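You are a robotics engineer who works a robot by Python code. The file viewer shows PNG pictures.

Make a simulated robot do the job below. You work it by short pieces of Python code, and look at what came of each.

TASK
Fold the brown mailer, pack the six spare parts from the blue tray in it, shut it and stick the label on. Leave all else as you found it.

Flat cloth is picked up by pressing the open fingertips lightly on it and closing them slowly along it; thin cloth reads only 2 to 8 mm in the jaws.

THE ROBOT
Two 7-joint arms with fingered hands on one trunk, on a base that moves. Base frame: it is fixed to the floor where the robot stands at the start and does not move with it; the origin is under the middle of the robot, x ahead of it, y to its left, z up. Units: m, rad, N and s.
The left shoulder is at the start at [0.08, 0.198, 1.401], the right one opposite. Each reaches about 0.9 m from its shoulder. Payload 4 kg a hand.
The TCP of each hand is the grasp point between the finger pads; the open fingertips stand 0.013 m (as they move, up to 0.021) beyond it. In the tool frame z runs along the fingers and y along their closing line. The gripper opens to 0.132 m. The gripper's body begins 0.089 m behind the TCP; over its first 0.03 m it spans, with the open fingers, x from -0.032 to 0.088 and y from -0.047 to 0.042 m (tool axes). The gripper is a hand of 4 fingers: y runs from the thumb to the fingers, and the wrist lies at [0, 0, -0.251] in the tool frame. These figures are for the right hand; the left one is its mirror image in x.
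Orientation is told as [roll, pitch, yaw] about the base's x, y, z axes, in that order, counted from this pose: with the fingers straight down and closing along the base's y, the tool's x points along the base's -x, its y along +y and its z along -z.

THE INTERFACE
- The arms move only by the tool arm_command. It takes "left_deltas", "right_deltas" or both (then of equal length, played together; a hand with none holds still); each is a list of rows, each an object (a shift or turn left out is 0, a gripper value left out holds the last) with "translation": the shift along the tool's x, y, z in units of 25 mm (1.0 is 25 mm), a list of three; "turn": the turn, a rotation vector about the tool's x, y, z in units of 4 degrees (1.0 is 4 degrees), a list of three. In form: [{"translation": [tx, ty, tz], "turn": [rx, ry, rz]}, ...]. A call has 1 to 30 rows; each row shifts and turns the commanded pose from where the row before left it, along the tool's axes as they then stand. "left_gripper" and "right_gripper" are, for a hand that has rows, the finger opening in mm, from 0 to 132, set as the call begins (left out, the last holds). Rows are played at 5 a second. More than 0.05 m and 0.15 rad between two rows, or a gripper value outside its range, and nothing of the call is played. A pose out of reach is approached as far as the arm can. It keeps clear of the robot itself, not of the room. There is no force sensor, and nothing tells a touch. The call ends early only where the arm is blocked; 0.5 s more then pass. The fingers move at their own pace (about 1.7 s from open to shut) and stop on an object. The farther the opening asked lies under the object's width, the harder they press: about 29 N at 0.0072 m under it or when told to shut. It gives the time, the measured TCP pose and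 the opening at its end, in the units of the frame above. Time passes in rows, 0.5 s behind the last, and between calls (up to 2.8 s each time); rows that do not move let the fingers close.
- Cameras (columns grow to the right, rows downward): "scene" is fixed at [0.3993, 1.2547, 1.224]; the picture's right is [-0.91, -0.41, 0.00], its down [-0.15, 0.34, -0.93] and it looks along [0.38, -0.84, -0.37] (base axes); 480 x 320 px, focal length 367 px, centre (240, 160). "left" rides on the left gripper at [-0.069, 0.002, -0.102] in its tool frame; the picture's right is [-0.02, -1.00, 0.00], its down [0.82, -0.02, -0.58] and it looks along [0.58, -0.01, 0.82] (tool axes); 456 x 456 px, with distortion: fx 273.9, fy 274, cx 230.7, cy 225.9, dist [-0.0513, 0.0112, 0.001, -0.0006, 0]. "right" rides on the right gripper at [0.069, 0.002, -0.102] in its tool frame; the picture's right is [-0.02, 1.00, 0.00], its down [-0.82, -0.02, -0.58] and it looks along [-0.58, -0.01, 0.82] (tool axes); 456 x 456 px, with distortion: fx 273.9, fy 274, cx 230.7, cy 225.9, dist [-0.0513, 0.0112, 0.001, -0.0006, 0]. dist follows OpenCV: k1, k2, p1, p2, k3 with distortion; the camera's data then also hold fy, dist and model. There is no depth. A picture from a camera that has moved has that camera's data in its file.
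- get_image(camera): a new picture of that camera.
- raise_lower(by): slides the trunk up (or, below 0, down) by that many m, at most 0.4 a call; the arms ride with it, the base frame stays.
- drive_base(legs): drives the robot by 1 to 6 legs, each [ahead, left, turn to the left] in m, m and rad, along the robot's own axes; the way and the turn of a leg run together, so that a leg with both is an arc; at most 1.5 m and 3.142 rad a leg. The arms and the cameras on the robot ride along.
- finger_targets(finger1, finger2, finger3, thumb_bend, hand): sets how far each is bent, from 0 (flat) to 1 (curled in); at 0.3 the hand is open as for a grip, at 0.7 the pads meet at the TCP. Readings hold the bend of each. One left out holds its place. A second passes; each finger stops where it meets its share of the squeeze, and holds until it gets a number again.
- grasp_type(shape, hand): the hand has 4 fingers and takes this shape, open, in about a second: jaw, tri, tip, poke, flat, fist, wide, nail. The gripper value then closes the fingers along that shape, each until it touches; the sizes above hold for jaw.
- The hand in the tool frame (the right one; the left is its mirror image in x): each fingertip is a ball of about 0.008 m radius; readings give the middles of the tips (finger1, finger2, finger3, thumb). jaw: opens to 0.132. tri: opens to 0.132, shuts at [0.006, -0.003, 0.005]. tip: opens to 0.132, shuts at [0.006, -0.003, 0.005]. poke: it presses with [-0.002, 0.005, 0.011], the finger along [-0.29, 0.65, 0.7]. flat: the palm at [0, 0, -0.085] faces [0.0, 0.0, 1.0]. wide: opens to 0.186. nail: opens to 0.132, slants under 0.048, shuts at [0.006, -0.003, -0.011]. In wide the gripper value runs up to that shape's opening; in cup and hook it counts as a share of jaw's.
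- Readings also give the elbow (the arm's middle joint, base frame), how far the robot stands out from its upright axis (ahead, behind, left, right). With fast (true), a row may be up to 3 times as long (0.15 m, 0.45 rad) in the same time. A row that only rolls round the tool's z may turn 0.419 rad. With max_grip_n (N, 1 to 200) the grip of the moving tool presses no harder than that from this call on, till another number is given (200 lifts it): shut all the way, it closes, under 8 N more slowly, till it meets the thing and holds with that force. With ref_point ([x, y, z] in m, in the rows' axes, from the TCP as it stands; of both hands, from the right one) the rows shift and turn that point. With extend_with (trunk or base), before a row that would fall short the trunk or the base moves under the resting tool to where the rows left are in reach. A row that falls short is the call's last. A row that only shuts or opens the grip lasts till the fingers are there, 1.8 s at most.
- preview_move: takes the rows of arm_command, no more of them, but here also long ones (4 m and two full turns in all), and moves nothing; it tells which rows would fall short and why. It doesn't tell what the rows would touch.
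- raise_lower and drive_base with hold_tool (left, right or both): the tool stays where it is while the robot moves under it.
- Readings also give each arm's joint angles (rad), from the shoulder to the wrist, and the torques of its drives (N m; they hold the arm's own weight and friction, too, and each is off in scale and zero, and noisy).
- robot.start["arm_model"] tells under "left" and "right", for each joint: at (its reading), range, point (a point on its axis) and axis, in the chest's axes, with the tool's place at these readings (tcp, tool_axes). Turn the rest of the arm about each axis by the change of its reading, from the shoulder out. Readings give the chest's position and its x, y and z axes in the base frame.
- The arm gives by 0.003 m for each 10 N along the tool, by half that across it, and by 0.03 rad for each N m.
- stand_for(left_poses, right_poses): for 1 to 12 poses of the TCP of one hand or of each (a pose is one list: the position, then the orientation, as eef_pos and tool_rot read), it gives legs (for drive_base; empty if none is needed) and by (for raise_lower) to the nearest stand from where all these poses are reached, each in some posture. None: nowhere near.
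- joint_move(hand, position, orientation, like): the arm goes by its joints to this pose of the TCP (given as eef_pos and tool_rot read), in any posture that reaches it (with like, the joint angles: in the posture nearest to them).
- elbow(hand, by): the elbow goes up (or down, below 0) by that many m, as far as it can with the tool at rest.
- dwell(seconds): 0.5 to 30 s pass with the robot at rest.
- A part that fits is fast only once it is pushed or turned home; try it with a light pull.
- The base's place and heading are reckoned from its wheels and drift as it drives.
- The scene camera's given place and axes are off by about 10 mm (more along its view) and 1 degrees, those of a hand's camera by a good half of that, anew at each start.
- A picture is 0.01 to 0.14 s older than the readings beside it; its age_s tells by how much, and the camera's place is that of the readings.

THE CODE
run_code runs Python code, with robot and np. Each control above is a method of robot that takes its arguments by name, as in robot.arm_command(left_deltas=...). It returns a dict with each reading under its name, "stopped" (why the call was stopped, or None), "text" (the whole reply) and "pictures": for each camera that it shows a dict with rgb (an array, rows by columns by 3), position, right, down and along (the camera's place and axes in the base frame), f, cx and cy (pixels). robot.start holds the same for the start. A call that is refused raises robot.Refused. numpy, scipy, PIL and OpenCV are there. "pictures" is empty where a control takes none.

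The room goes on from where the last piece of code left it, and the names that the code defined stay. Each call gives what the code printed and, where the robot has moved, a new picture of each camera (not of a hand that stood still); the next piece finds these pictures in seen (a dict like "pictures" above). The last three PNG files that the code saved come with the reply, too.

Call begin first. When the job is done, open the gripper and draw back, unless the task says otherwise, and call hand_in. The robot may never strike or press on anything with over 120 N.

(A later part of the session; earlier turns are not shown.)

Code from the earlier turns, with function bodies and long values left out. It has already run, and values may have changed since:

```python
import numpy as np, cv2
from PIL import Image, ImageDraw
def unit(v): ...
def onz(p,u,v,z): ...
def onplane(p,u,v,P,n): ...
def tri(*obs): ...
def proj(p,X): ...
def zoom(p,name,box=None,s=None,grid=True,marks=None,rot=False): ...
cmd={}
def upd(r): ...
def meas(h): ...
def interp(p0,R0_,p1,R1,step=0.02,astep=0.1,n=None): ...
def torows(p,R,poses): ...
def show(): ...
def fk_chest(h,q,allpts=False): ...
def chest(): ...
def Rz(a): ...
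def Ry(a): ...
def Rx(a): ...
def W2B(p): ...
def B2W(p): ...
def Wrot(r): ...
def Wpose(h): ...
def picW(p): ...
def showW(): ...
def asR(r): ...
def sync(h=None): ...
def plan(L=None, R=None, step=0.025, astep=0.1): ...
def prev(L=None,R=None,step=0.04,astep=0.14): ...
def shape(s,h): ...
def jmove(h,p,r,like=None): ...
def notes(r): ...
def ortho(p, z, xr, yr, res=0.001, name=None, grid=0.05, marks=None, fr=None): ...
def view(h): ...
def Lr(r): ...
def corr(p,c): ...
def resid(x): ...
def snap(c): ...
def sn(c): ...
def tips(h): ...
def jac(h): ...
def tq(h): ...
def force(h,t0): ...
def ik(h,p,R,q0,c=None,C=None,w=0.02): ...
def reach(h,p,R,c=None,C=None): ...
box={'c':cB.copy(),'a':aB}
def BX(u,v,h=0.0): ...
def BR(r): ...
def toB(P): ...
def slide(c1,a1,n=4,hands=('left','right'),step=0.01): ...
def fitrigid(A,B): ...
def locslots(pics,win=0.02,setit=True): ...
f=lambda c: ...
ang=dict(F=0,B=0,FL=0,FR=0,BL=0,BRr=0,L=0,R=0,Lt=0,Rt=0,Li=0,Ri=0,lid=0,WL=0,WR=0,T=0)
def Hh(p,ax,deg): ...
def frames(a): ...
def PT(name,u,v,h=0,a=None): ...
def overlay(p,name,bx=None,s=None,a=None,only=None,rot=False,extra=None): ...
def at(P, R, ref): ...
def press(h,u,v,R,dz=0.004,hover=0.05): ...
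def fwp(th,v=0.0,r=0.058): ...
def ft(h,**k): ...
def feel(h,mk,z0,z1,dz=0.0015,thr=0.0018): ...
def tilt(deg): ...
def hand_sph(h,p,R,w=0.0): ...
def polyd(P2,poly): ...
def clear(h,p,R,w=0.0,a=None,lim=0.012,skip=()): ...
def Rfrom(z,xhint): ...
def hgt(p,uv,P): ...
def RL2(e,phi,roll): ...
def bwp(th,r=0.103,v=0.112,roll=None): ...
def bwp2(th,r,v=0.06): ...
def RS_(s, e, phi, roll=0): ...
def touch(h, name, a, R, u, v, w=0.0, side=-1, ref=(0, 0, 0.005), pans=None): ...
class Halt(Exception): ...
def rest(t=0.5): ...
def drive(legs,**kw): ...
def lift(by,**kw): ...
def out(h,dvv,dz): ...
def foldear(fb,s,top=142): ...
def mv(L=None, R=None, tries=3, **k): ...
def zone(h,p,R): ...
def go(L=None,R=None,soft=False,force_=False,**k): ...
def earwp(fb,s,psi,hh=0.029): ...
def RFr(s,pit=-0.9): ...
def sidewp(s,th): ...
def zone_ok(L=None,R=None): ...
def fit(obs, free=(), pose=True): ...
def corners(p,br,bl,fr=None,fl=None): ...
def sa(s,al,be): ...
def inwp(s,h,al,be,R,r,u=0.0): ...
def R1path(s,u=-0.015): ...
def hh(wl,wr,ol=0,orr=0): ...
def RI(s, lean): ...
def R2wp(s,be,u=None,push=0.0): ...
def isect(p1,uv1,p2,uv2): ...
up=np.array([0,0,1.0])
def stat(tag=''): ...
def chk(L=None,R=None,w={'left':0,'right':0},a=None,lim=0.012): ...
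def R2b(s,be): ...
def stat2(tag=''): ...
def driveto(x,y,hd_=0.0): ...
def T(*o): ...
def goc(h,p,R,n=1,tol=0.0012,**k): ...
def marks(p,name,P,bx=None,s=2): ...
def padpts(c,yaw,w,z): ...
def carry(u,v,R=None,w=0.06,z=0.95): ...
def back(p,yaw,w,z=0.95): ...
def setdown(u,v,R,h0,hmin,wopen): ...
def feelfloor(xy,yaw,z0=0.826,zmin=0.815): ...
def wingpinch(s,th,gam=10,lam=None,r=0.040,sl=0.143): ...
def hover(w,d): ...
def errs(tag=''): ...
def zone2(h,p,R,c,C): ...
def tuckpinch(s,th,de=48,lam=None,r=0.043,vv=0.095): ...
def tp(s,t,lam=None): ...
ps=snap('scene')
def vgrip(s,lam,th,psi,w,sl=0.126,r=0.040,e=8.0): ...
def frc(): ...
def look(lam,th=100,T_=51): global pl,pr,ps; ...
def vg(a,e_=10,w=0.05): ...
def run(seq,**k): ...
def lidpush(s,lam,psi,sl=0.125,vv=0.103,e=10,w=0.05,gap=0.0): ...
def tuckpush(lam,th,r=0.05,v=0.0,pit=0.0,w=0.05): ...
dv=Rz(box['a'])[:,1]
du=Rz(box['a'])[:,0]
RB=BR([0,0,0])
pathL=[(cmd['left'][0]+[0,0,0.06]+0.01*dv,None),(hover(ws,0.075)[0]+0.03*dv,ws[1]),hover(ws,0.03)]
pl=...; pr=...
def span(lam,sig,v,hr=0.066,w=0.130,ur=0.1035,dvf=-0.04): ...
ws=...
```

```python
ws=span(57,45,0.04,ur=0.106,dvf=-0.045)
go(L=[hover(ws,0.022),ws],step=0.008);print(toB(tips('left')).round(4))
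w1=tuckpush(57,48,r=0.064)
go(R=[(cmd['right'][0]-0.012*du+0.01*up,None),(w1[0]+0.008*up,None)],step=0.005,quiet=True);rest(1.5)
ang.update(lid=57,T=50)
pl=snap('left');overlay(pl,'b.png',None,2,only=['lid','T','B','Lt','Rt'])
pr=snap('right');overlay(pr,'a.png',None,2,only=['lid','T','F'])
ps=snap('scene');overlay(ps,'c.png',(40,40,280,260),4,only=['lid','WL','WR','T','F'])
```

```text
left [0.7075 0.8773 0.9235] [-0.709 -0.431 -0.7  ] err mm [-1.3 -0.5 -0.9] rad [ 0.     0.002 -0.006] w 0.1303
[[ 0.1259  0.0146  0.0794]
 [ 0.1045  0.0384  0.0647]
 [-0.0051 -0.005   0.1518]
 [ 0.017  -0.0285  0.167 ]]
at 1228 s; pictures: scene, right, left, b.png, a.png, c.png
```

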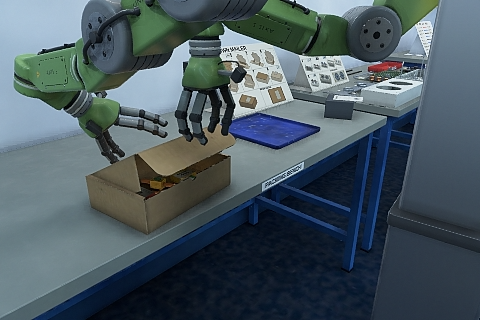

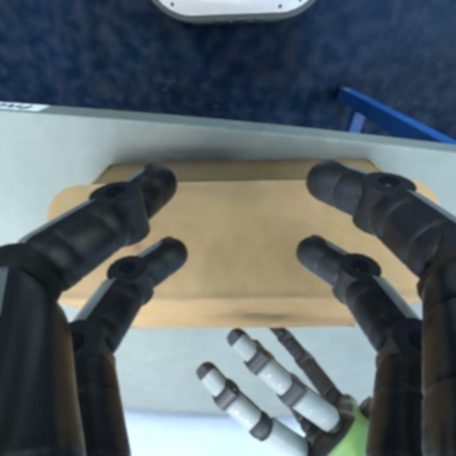

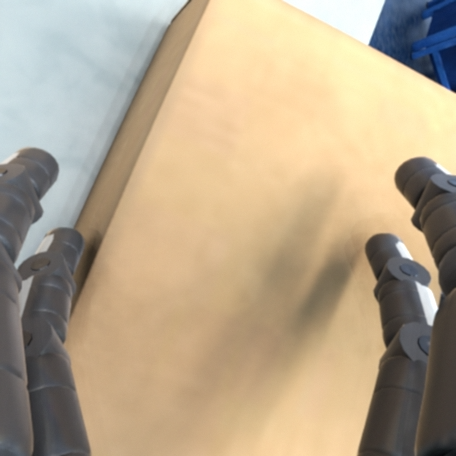

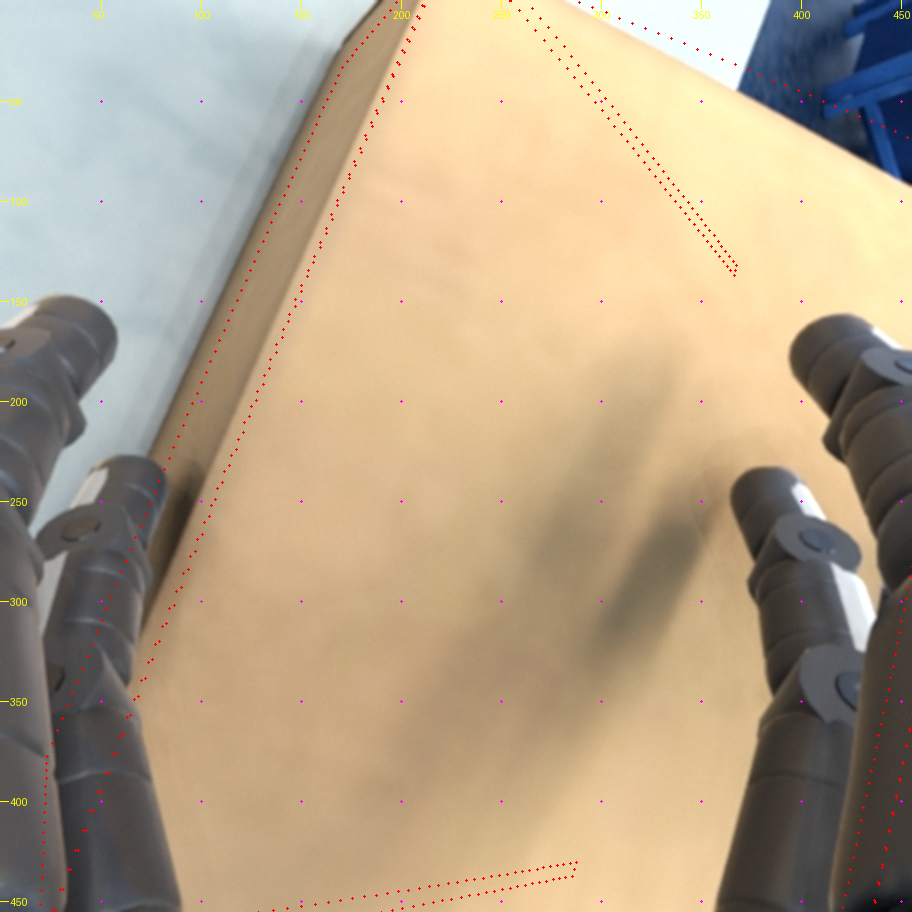

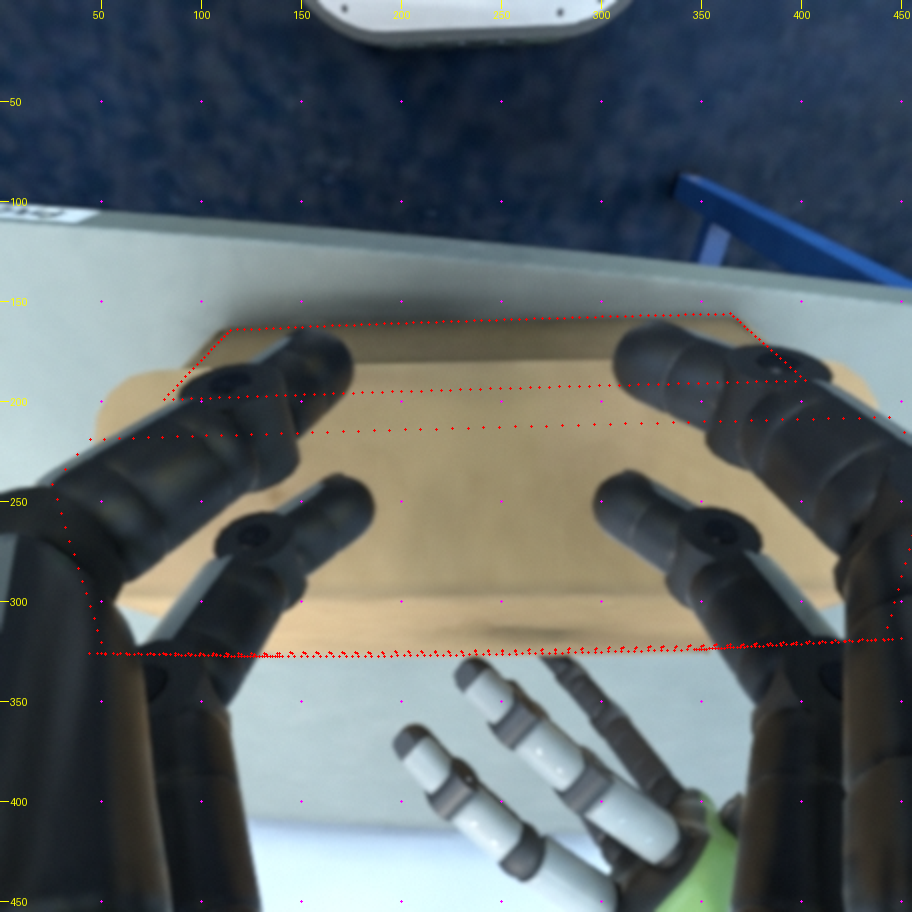

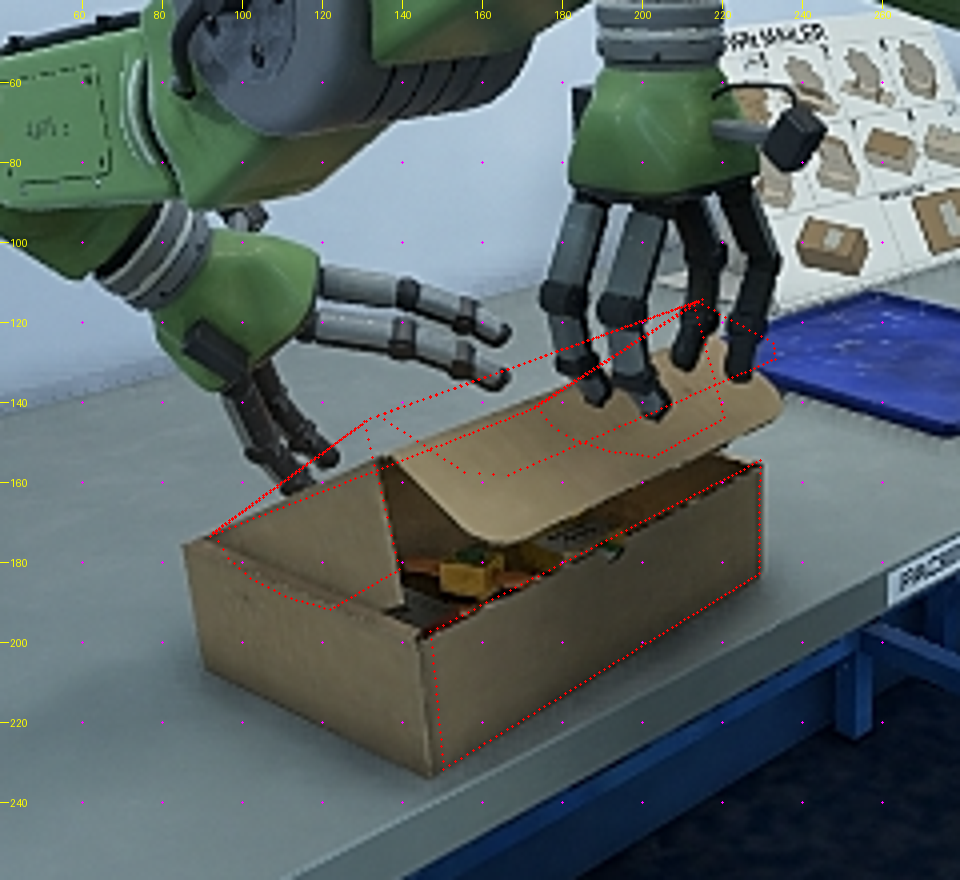

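```python
pr=snap('right')
best=None
for lam in np.arange(58,68,0.25):
    for T_ in np.arange(48,70,0.5):
        a={**ang,'lid':lam,'T':T_};e=(proj(pr,PT('T',0.423,0,-0.001,a))[0][1]-180.5)**2+(proj(pr,PT('T',0.351,0,-0.002,a))[0][1]-297)**2
        if best is None or e<best[0]: best=(e,lam,T_)
print(best);lam=best[1];ang.update(lid=lam,T=best[2]);zoom(pr,'b.png',None,1)
go(L=span(lam-1.5,45,0.04,ur=0.1035,dvf=-0.045),step=0.004,quiet=True);print(toB(tips('left')).round(4))
go(R=tuckpush(lam,best[2]-6,r=0.062),step=0.008,quiet=True);tR0=tq('right')
for th,r_ in ((best[2],0.062),(68,0.060),(78,0.055),(88,0.049)):
    go(R=tuckpush(lam,th,r=r_),step=0.004,quiet=True);print(th,toB(Wpose('right')[0]).round(4),(force('right',tR0)@Rz(box['a'])).round(1))
a={'T':88}
pr=snap('right');overlay(pr,'a.png',None,2,only=['lid','T','F'],a=a)
ps=snap('scene');overlay(ps,'c.png',(70,100,260,250),5,only=['lid','T','F'],a=a)
```

```text
(np.float64(1.6403653560948455), np.float64(63.0), np.float64(53.0))
[[ 0.1239  0.0153  0.0818]
 [ 0.1034  0.039   0.0658]
 [-0.0114 -0.0044  0.1461]
 [ 0.0098 -0.0279  0.1627]]
53.0 [-0.1419  0.0002  0.1476] [ 1.2  1.  -1.8]
68 [-0.1347 -0.      0.1343] [ 2.4  0.3 -2.6]
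78 [-0.125   0.0004  0.1299] [ 5.6  1.4 -4.2]
88 [-0.1153  0.0007  0.1267] [ 5.7  1.  -3.3]
at 1234 s; pictures: scene, right, left, b.png, a.png, c.png
```

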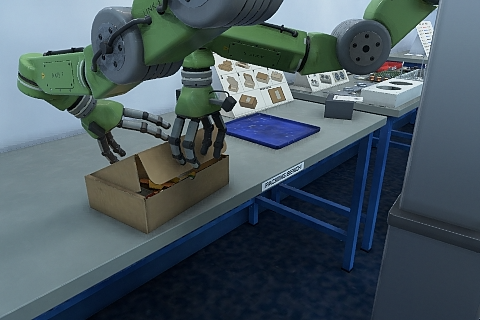

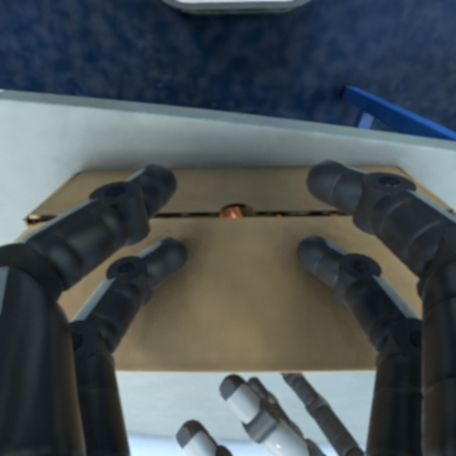

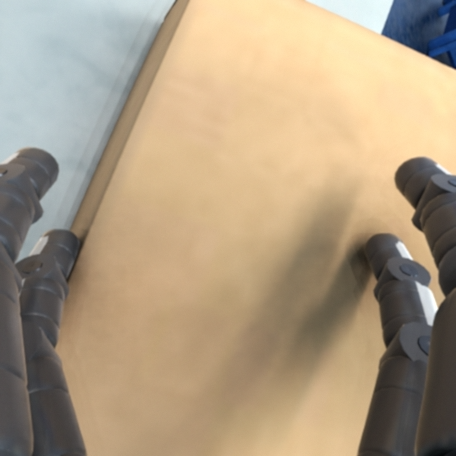

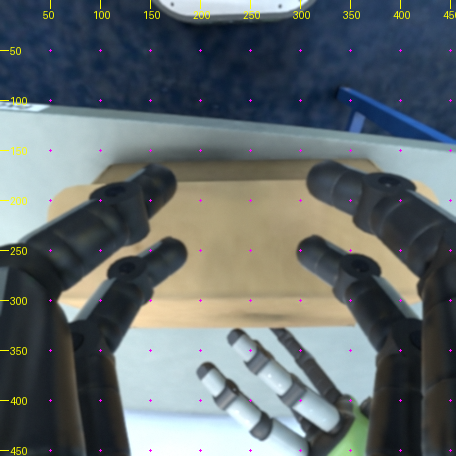

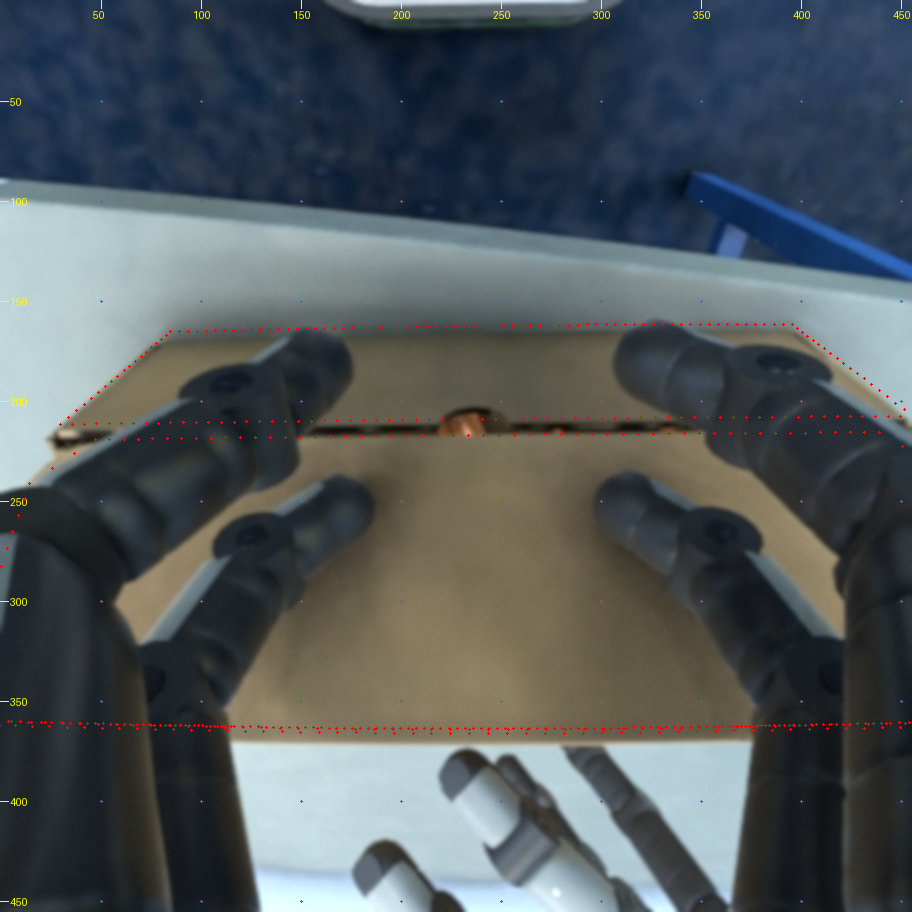

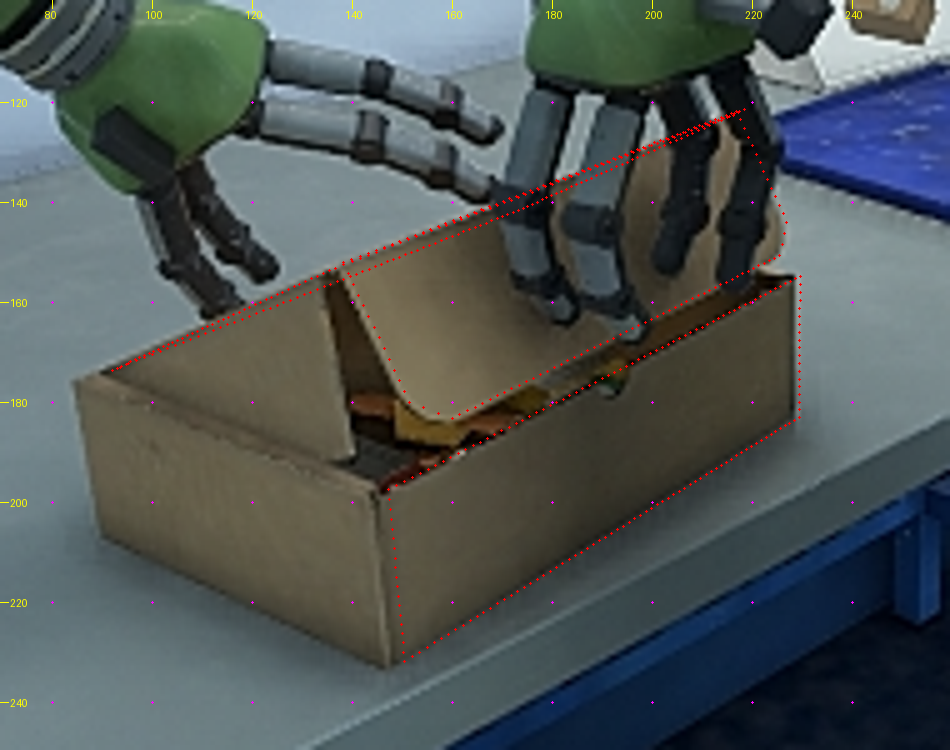

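```python
box['c']=box['c']+0.0032*du[:2];lam=62.5;ang['lid']=lam
for th,r_ in ((92,0.047),(99,0.045),(106,0.044)):
    go(R=tuckpush(lam,th,r=r_,pit=-0.04),step=0.004,quiet=True);print(th,toB(Wpose('right')[0]).round(4),(force('right',tR0)@Rz(box['a'])).round(1))
a={'T':105}
pr=snap('right');overlay(pr,'a.png',None,2,only=['lid','T','F'],a=a)
ps=snap('scene');zoom(ps,'c.png',(70,100,260,250),5)
print(toB(tips('left')).round(4))
```

```text
92 [-0.113  -0.0003  0.1299] [ 5.7 -0.8 -1.1]
99 [-0.1074  0.001   0.1275] [ 9.4  2.3 -4.2]
106 [-0.101   0.0012  0.1266] [ 8.4  1.3 -4.5]
[[ 0.1198  0.0158  0.0818]
 [ 0.1008  0.0401  0.0654]
 [-0.0146 -0.003   0.1456]
 [ 0.0057 -0.0274  0.1625]]
at 1236 s; pictures: scene, right, a.png, c.png
```

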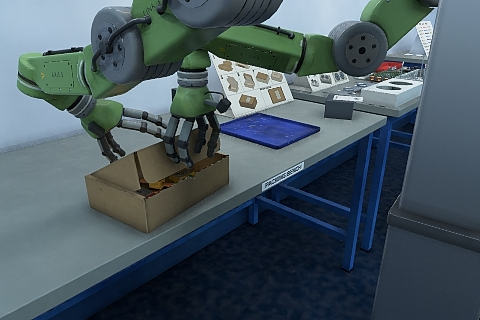

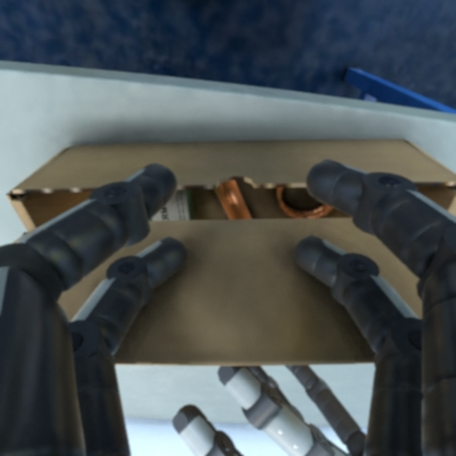

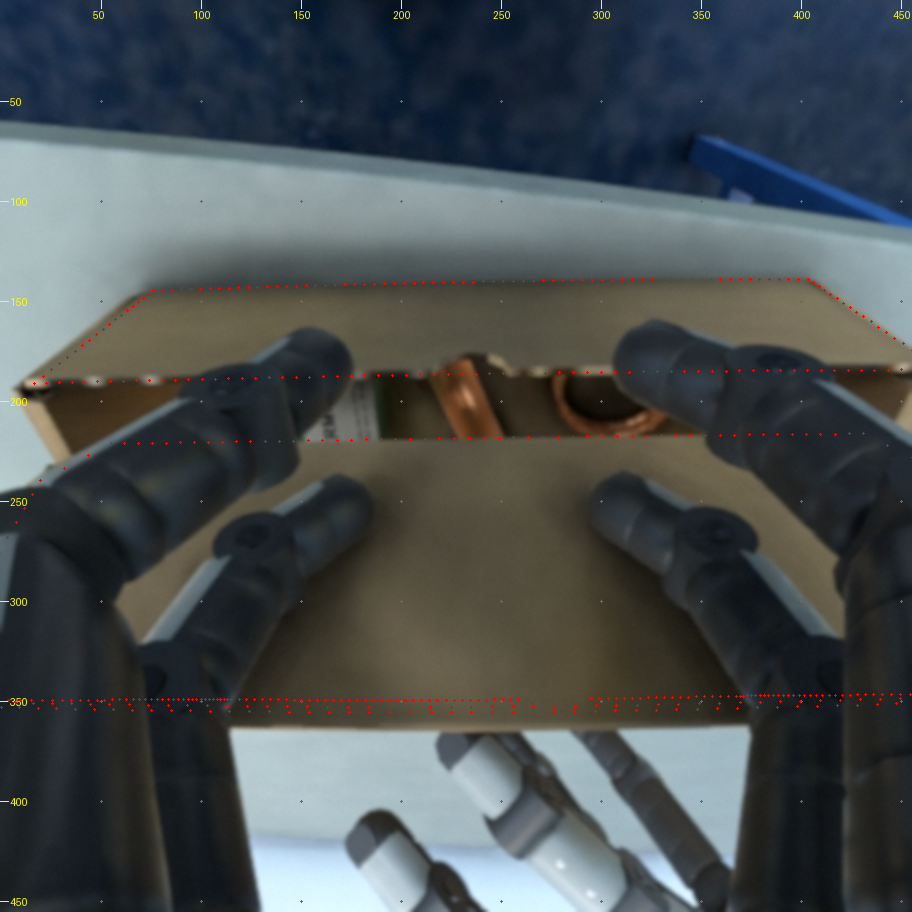

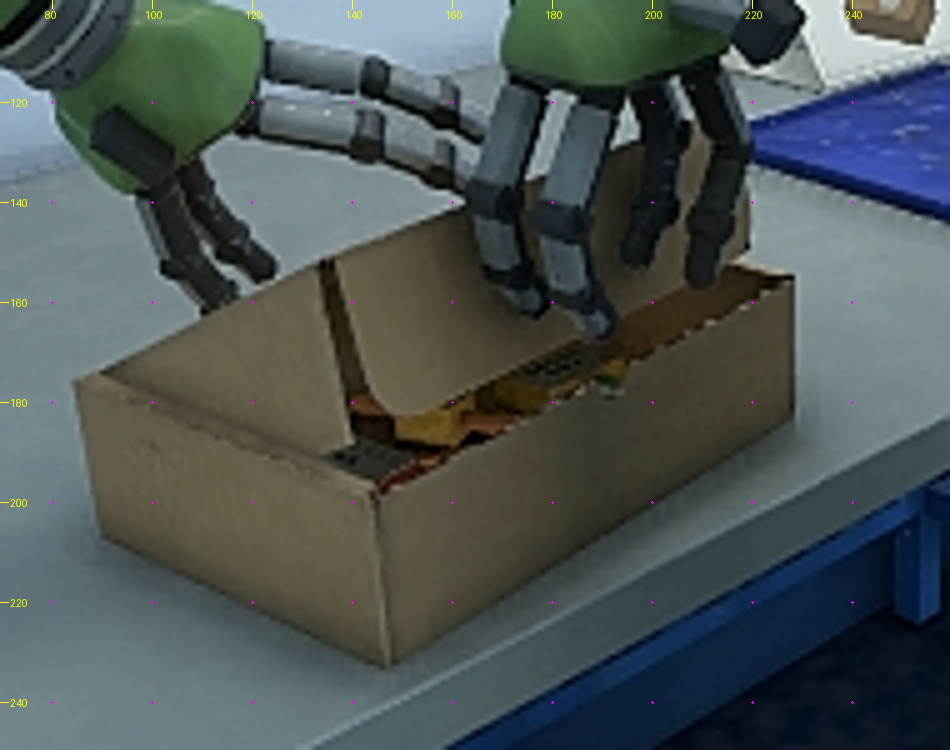

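```python
for lam,r_ in ((64,0.044),(67,0.042),(70,0.040),(73,0.037)):
    go(L=span(lam+0.7,45,0.04,ur=0.1005,dvf=-0.045,hr=0.066-0.0005*(lam-62)),R=tuckpush(lam,105.5,r=r_,pit=-0.07),step=0.004,quiet=True)
    print(lam,toB(Wpose('right')[0]).round(4),(force('right',tR0)@Rz(box['a'])).round(1),((Wpose('left')[0]-cmd['left'][0])@Rz(box['a'])*1000).round(1))
    if lam==67: p67=snap('right')
a={'T':104,'lid':73}
pr=snap('right');overlay(pr,'a.png',None,2,only=['lid','T','F'],a=a);zoom(p67,'b.png',None,1)
ps=snap('scene');zoom(ps,'c.png',(70,100,260,250),5)
```

```text
64 [-0.1036  0.0006  0.1198] [ 5.5  0.6 -1.5] [-0.4 -0.3  0.4]
67 [-0.1042 -0.0006  0.1131] [ 6.1  0.6 -2.3] [0.  1.  2.2]
70 [-0.107  -0.001   0.1046] [ 7.   1.5 -4.3] [-0.   0.8  2.7]
73 [-0.1071 -0.0002  0.0984] [ 7.   1.2 -2.7] [-0.1  1.   2.8]
at 1240 s; pictures: scene, right, left, a.png, b.png, c.png
```

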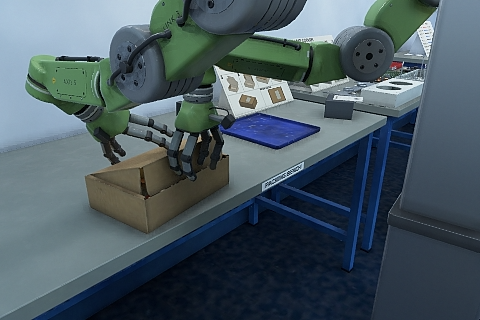

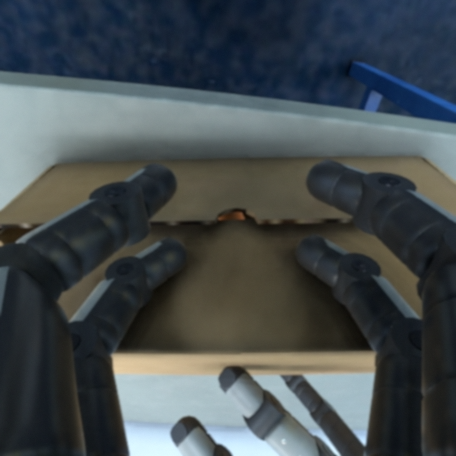

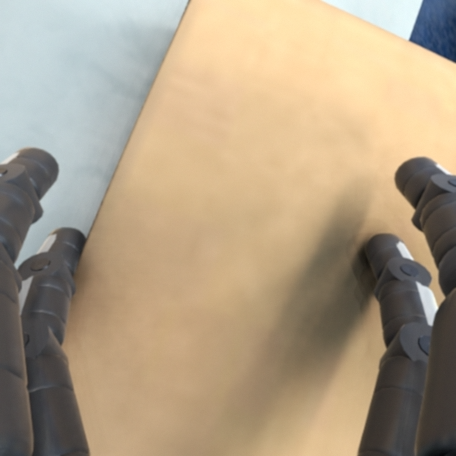

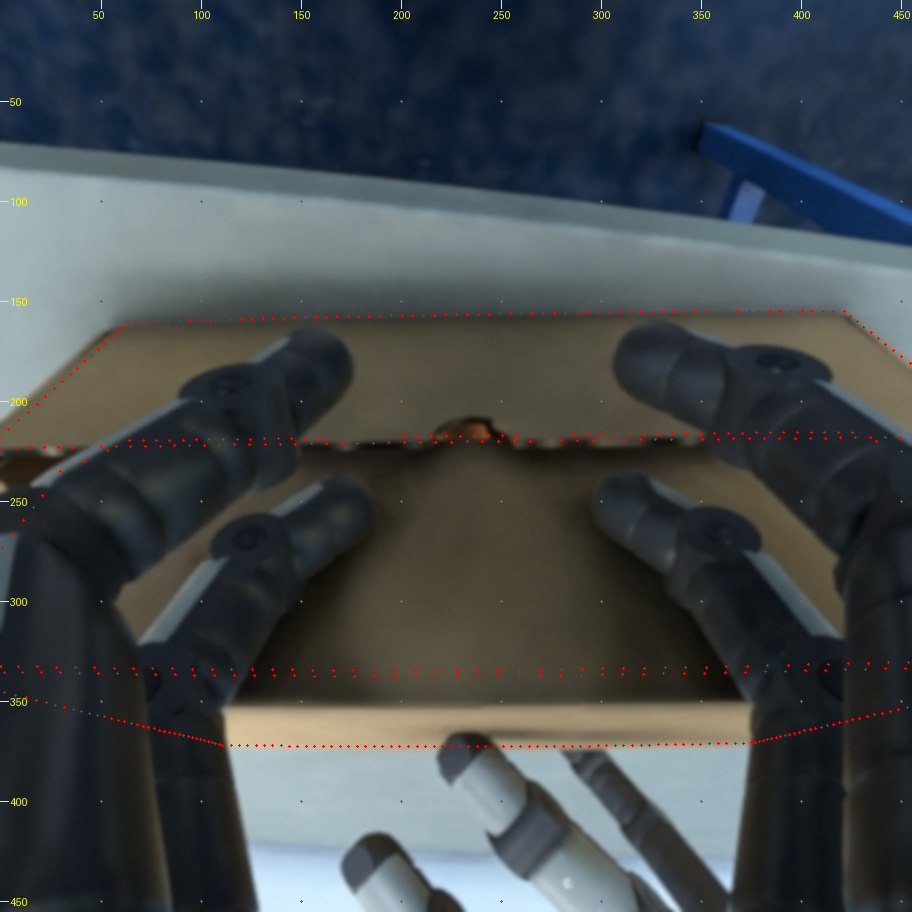

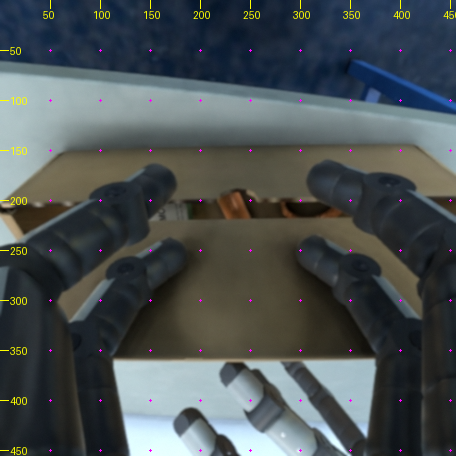

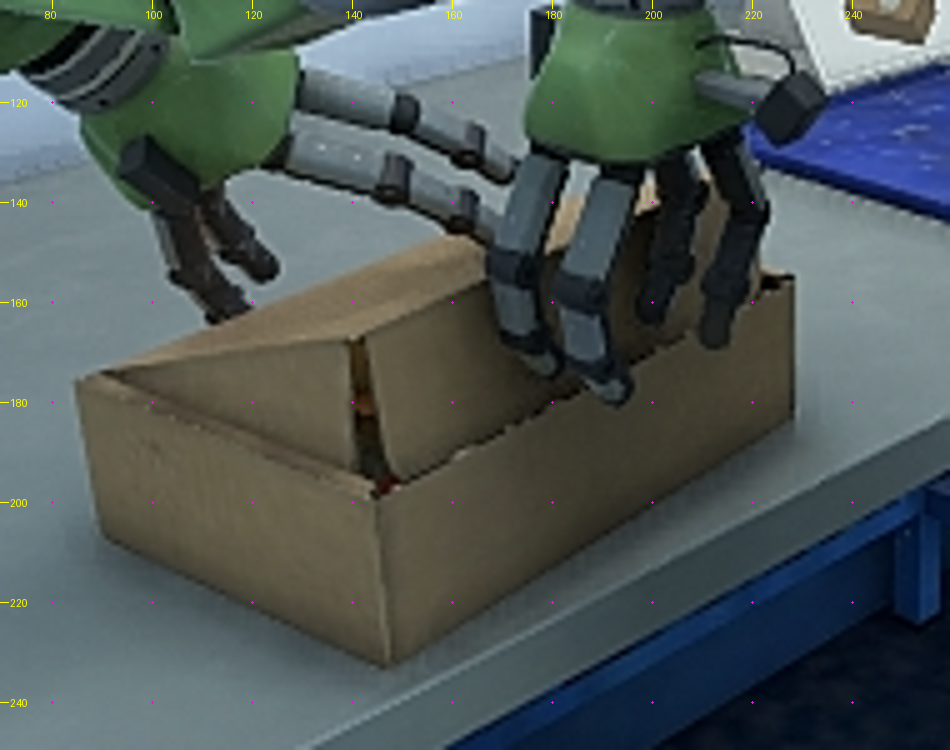

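```python
go(L=span(77.5,45,0.04,ur=0.1005,dvf=-0.045,hr=0.058),R=(cmd['right'][0]-0.002*up-0.001*du,None),step=0.004,quiet=True)
go(R=[(cmd['right'][0]-0.015*du+0.004*up,None),(cmd['right'][0]-0.025*du+0.03*up,None)],step=0.005,quiet=True);rest(1.0)
pr=snap('right');zoom(pr,'a.png',None,2)
ps=snap('scene');zoom(ps,'c.png',(70,100,260,250),5)
```

```text
at 1244 s; pictures: scene, right, left, a.png, c.png
```

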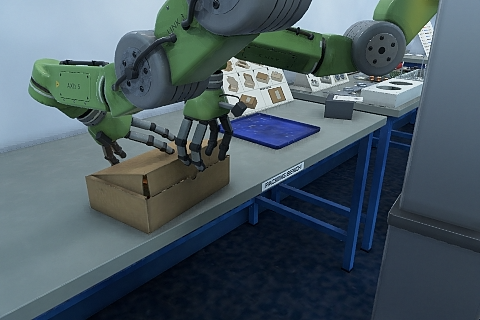

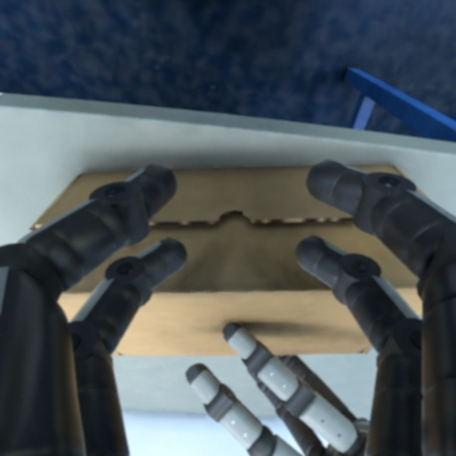

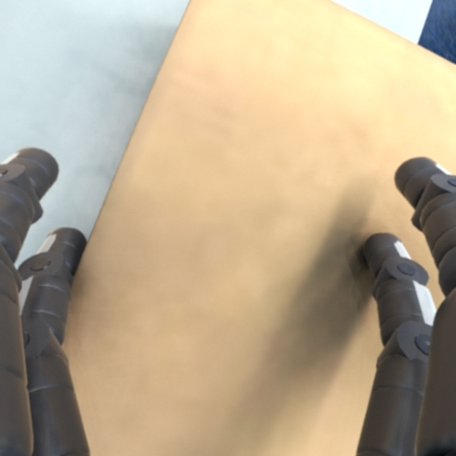

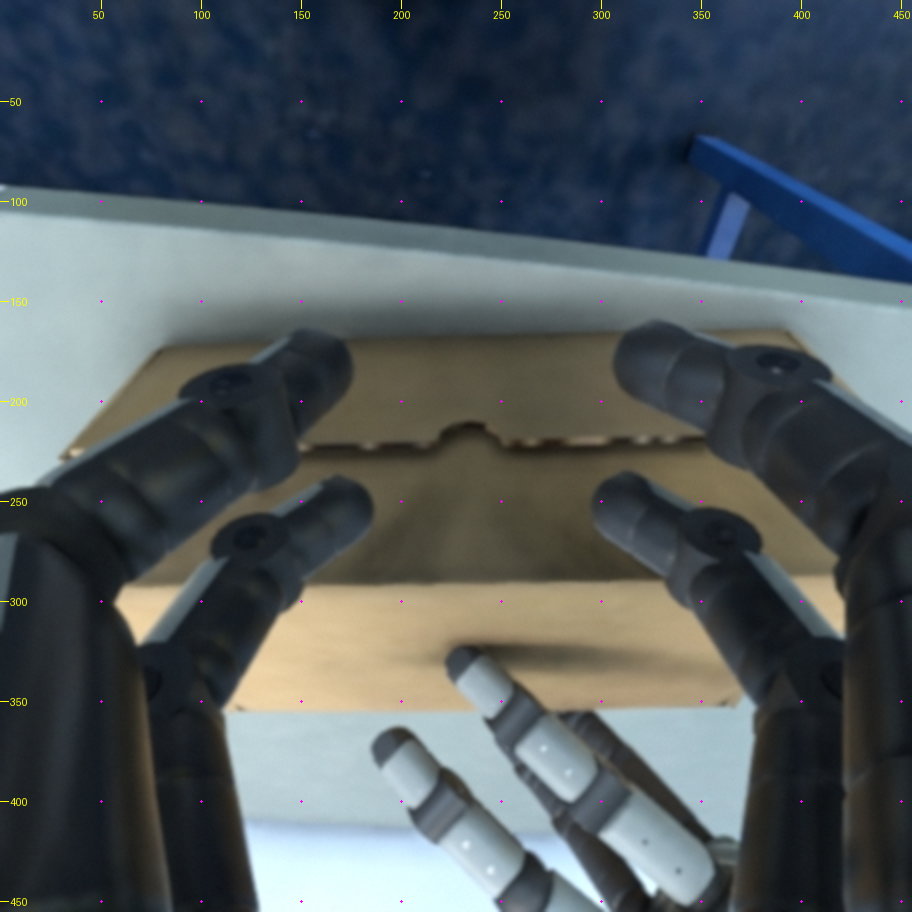

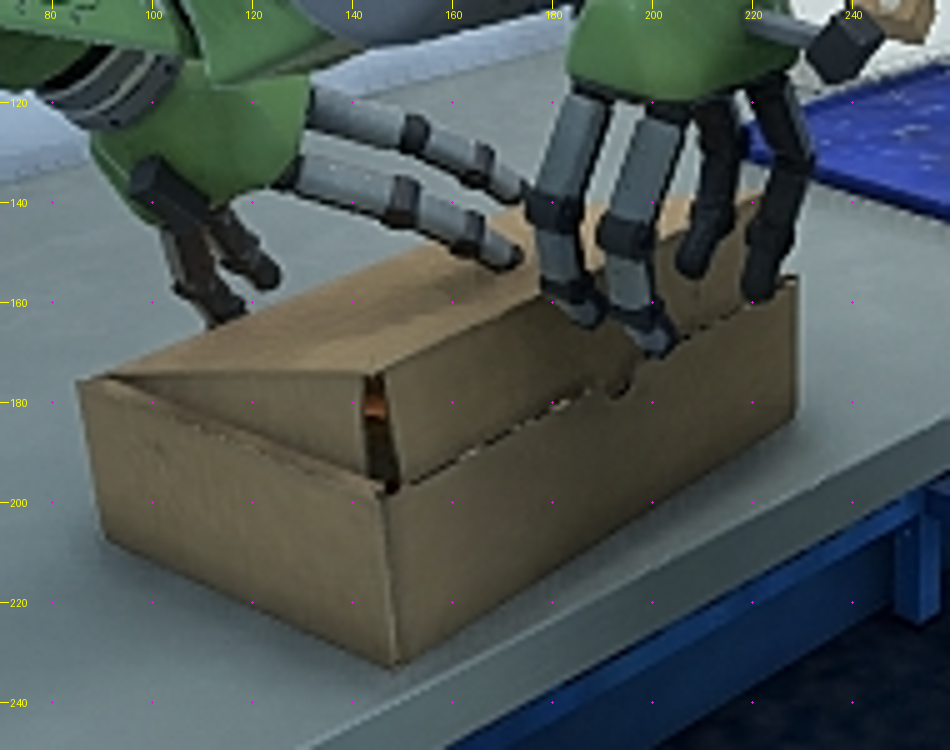

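```python
p_a=snap('scene')
go(L=hover(cmd['left'],0.012),R=(BX(-0.11,0,0.165),RB),step=0.006,quiet=True);rest(2.0)
p_b=snap('scene')
zoom(p_a,'a.png',(110,140,190,220),6);zoom(p_b,'b.png',(110,140,190,220),6)
```

```text
at 1248 s; pictures: scene, right, left, a.png, b.png
```

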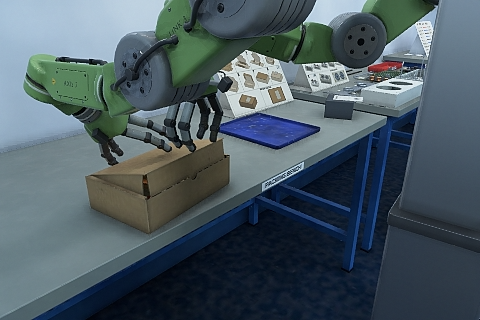

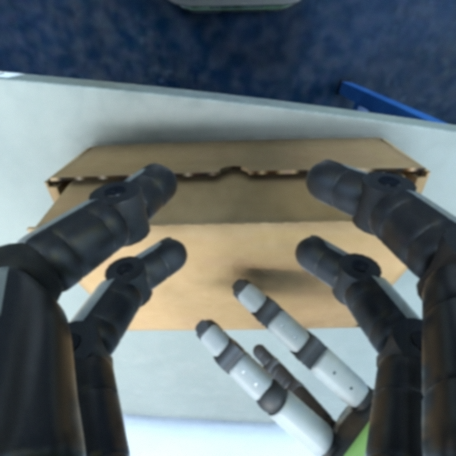

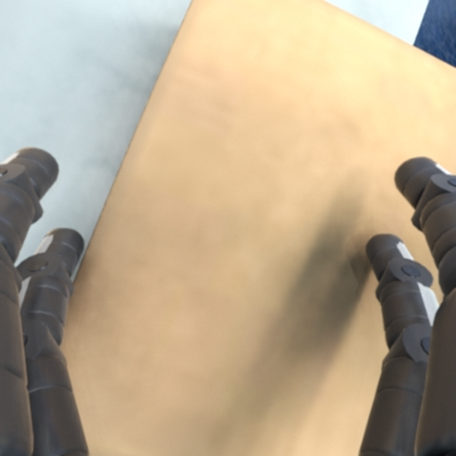

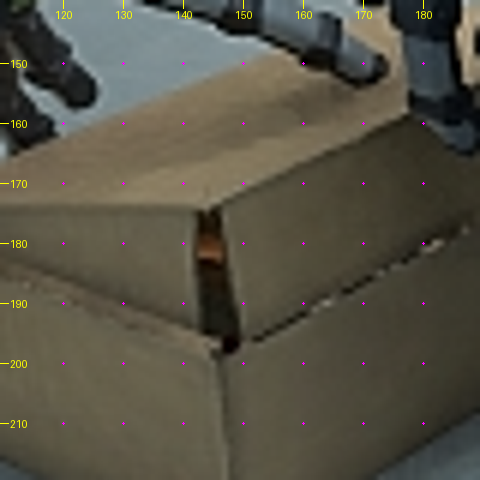

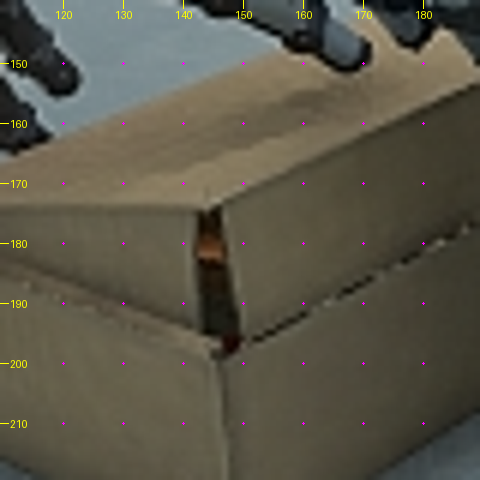

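```python
ang.update(lid=75,T=98)
pathL=[hover(cmd['left'],0.06),(BX(0.02,0.2,0.16),RS_(1,35,0)),(BX(-0.01,0.25,0.09),RS_(1,15,-5))]
chk(L=pathL,w={'left':0.13,'right':0.05})
if prev(L=pathL) and zone_ok(L=pathL): go(L=pathL,step=0.025)
go(R=(BX(-0.05,0,0.155),RB),rg=100,quiet=True);rest(0.7)
go(R=(BX(-0.05,0,0.14),RB),quiet=True);tR0=tq('right')
for h_ in (0.13,0.12,0.112,0.106,0.101,0.097,0.094,0.091):
    go(R=(BX(-0.052,0,h_),RB),step=0.004,quiet=True);f=force('right',tR0);print(h_,toB(Wpose('right')[0]).round(4),f.round(1))
    if f[2]<-16: break
pl=snap('left');zoom(pl,'b.png',None,2)
ps=snap('scene');zoom(ps,'c.png',(70,100,260,250),5)
```

```text
n 21 {('left', 'B'): ('tip', 1, 0), ('left', 'lid'): ('tip', 1, 0), 'hh': (55, 'fing0', 'tip', 1)}
every row is in reach
left [0.6042 1.1085 0.8931] [ 0.016 -1.304 -1.359] err mm [-0.9  1.8 -1.2] rad [ 0.006 -0.003 -0.   ] w 0.1294
0.13 [-5.160e-02  1.000e-04  1.292e-01] [ 1.7  1.5 -3.8]
0.12 [-0.0518  0.0005  0.1191] [ 3.3  1.6 -4.7]
0.112 [-0.0508  0.0006  0.1099] [ 1.4  1.8 -3.3]
0.106 [-0.0504 -0.0005  0.1042] [ 3.4  1.8 -5.4]
0.101 [-0.0524 -0.0003  0.1003] [ 0.7  1.  -2.6]
0.097 [-0.0509  0.0003  0.0958] [ 2.5  1.7 -4.2]
0.094 [-0.0518 -0.0001  0.0936] [ 0.4  1.4 -2.8]
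0.091 [-0.0522  0.0002  0.0893] [-0.5  1.7 -2.7]
at 1260 s; pictures: scene, right, left, b.png, c.png
```

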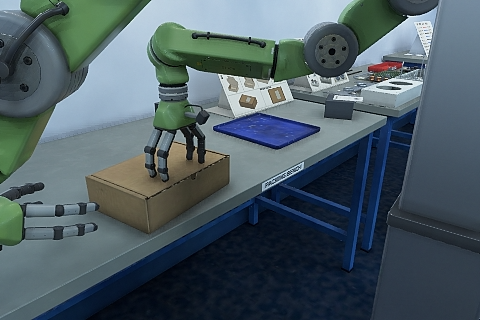

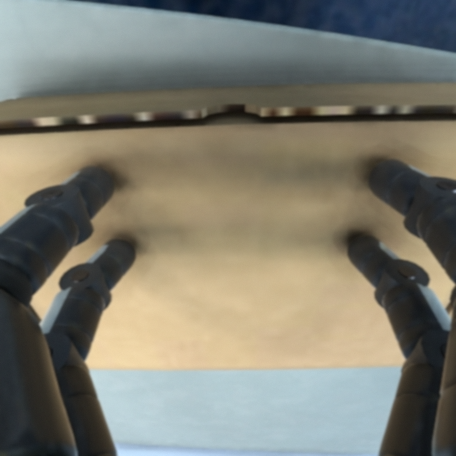

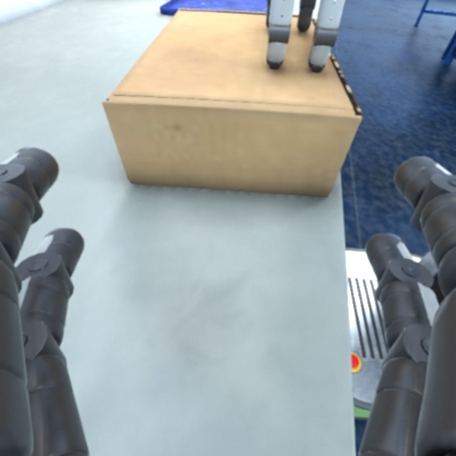

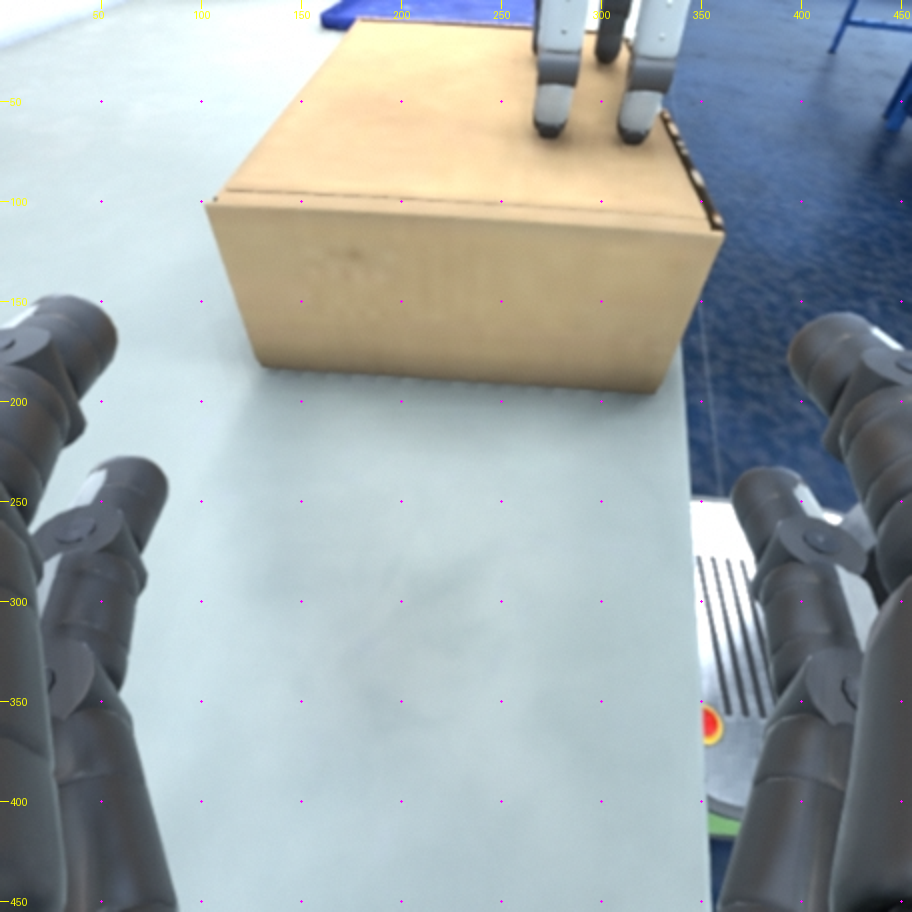

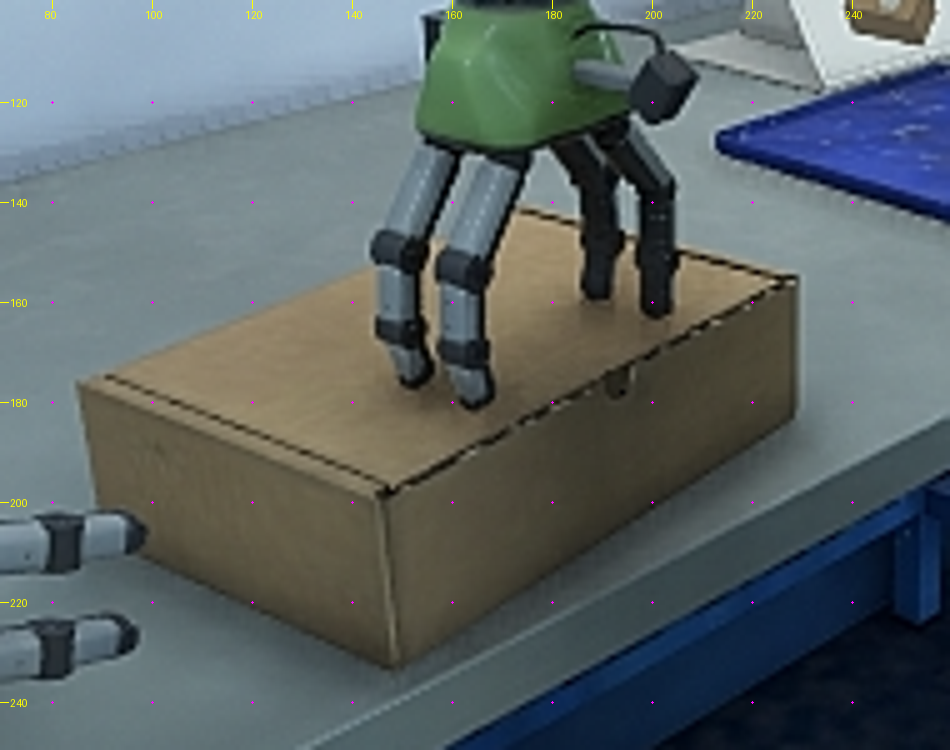

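```python
for h_ in (0.0895,0.088):
    go(R=(BX(-0.052,0,h_),RB),step=0.004,quiet=True);f=force('right',tR0);print(h_,toB(Wpose('right')[0]).round(4),f.round(1))
rest(2.0)
pa=snap('left')
go(R=(BX(-0.052,0,0.11),RB),step=0.005,quiet=True);go(R=(BX(-0.05,0,0.20),RB),rg=132,quiet=True)
pb=snap('left');rest(20);pc=snap('left')
bx=(280,60,380,140)
ims=[cv2.resize(p['rgb'][bx[1]:bx[3],bx[0]:bx[2]],None,fx=4,fy=4,interpolation=cv2.INTER_CUBIC) for p in(pa,pb,pc)]
Image.fromarray(np.hstack(ims)).save('b.png')
pr=snap('right');zoom(pr,'a.png',None,2)
```

```text
0.0895 [-0.0513  0.0011  0.0885] [ 3.5  2.4 -6.4]
0.088 [-0.0523  0.0002  0.0882] [ 2.   1.6 -5.2]
at 1286 s; pictures: scene, right, b.png, a.png
```

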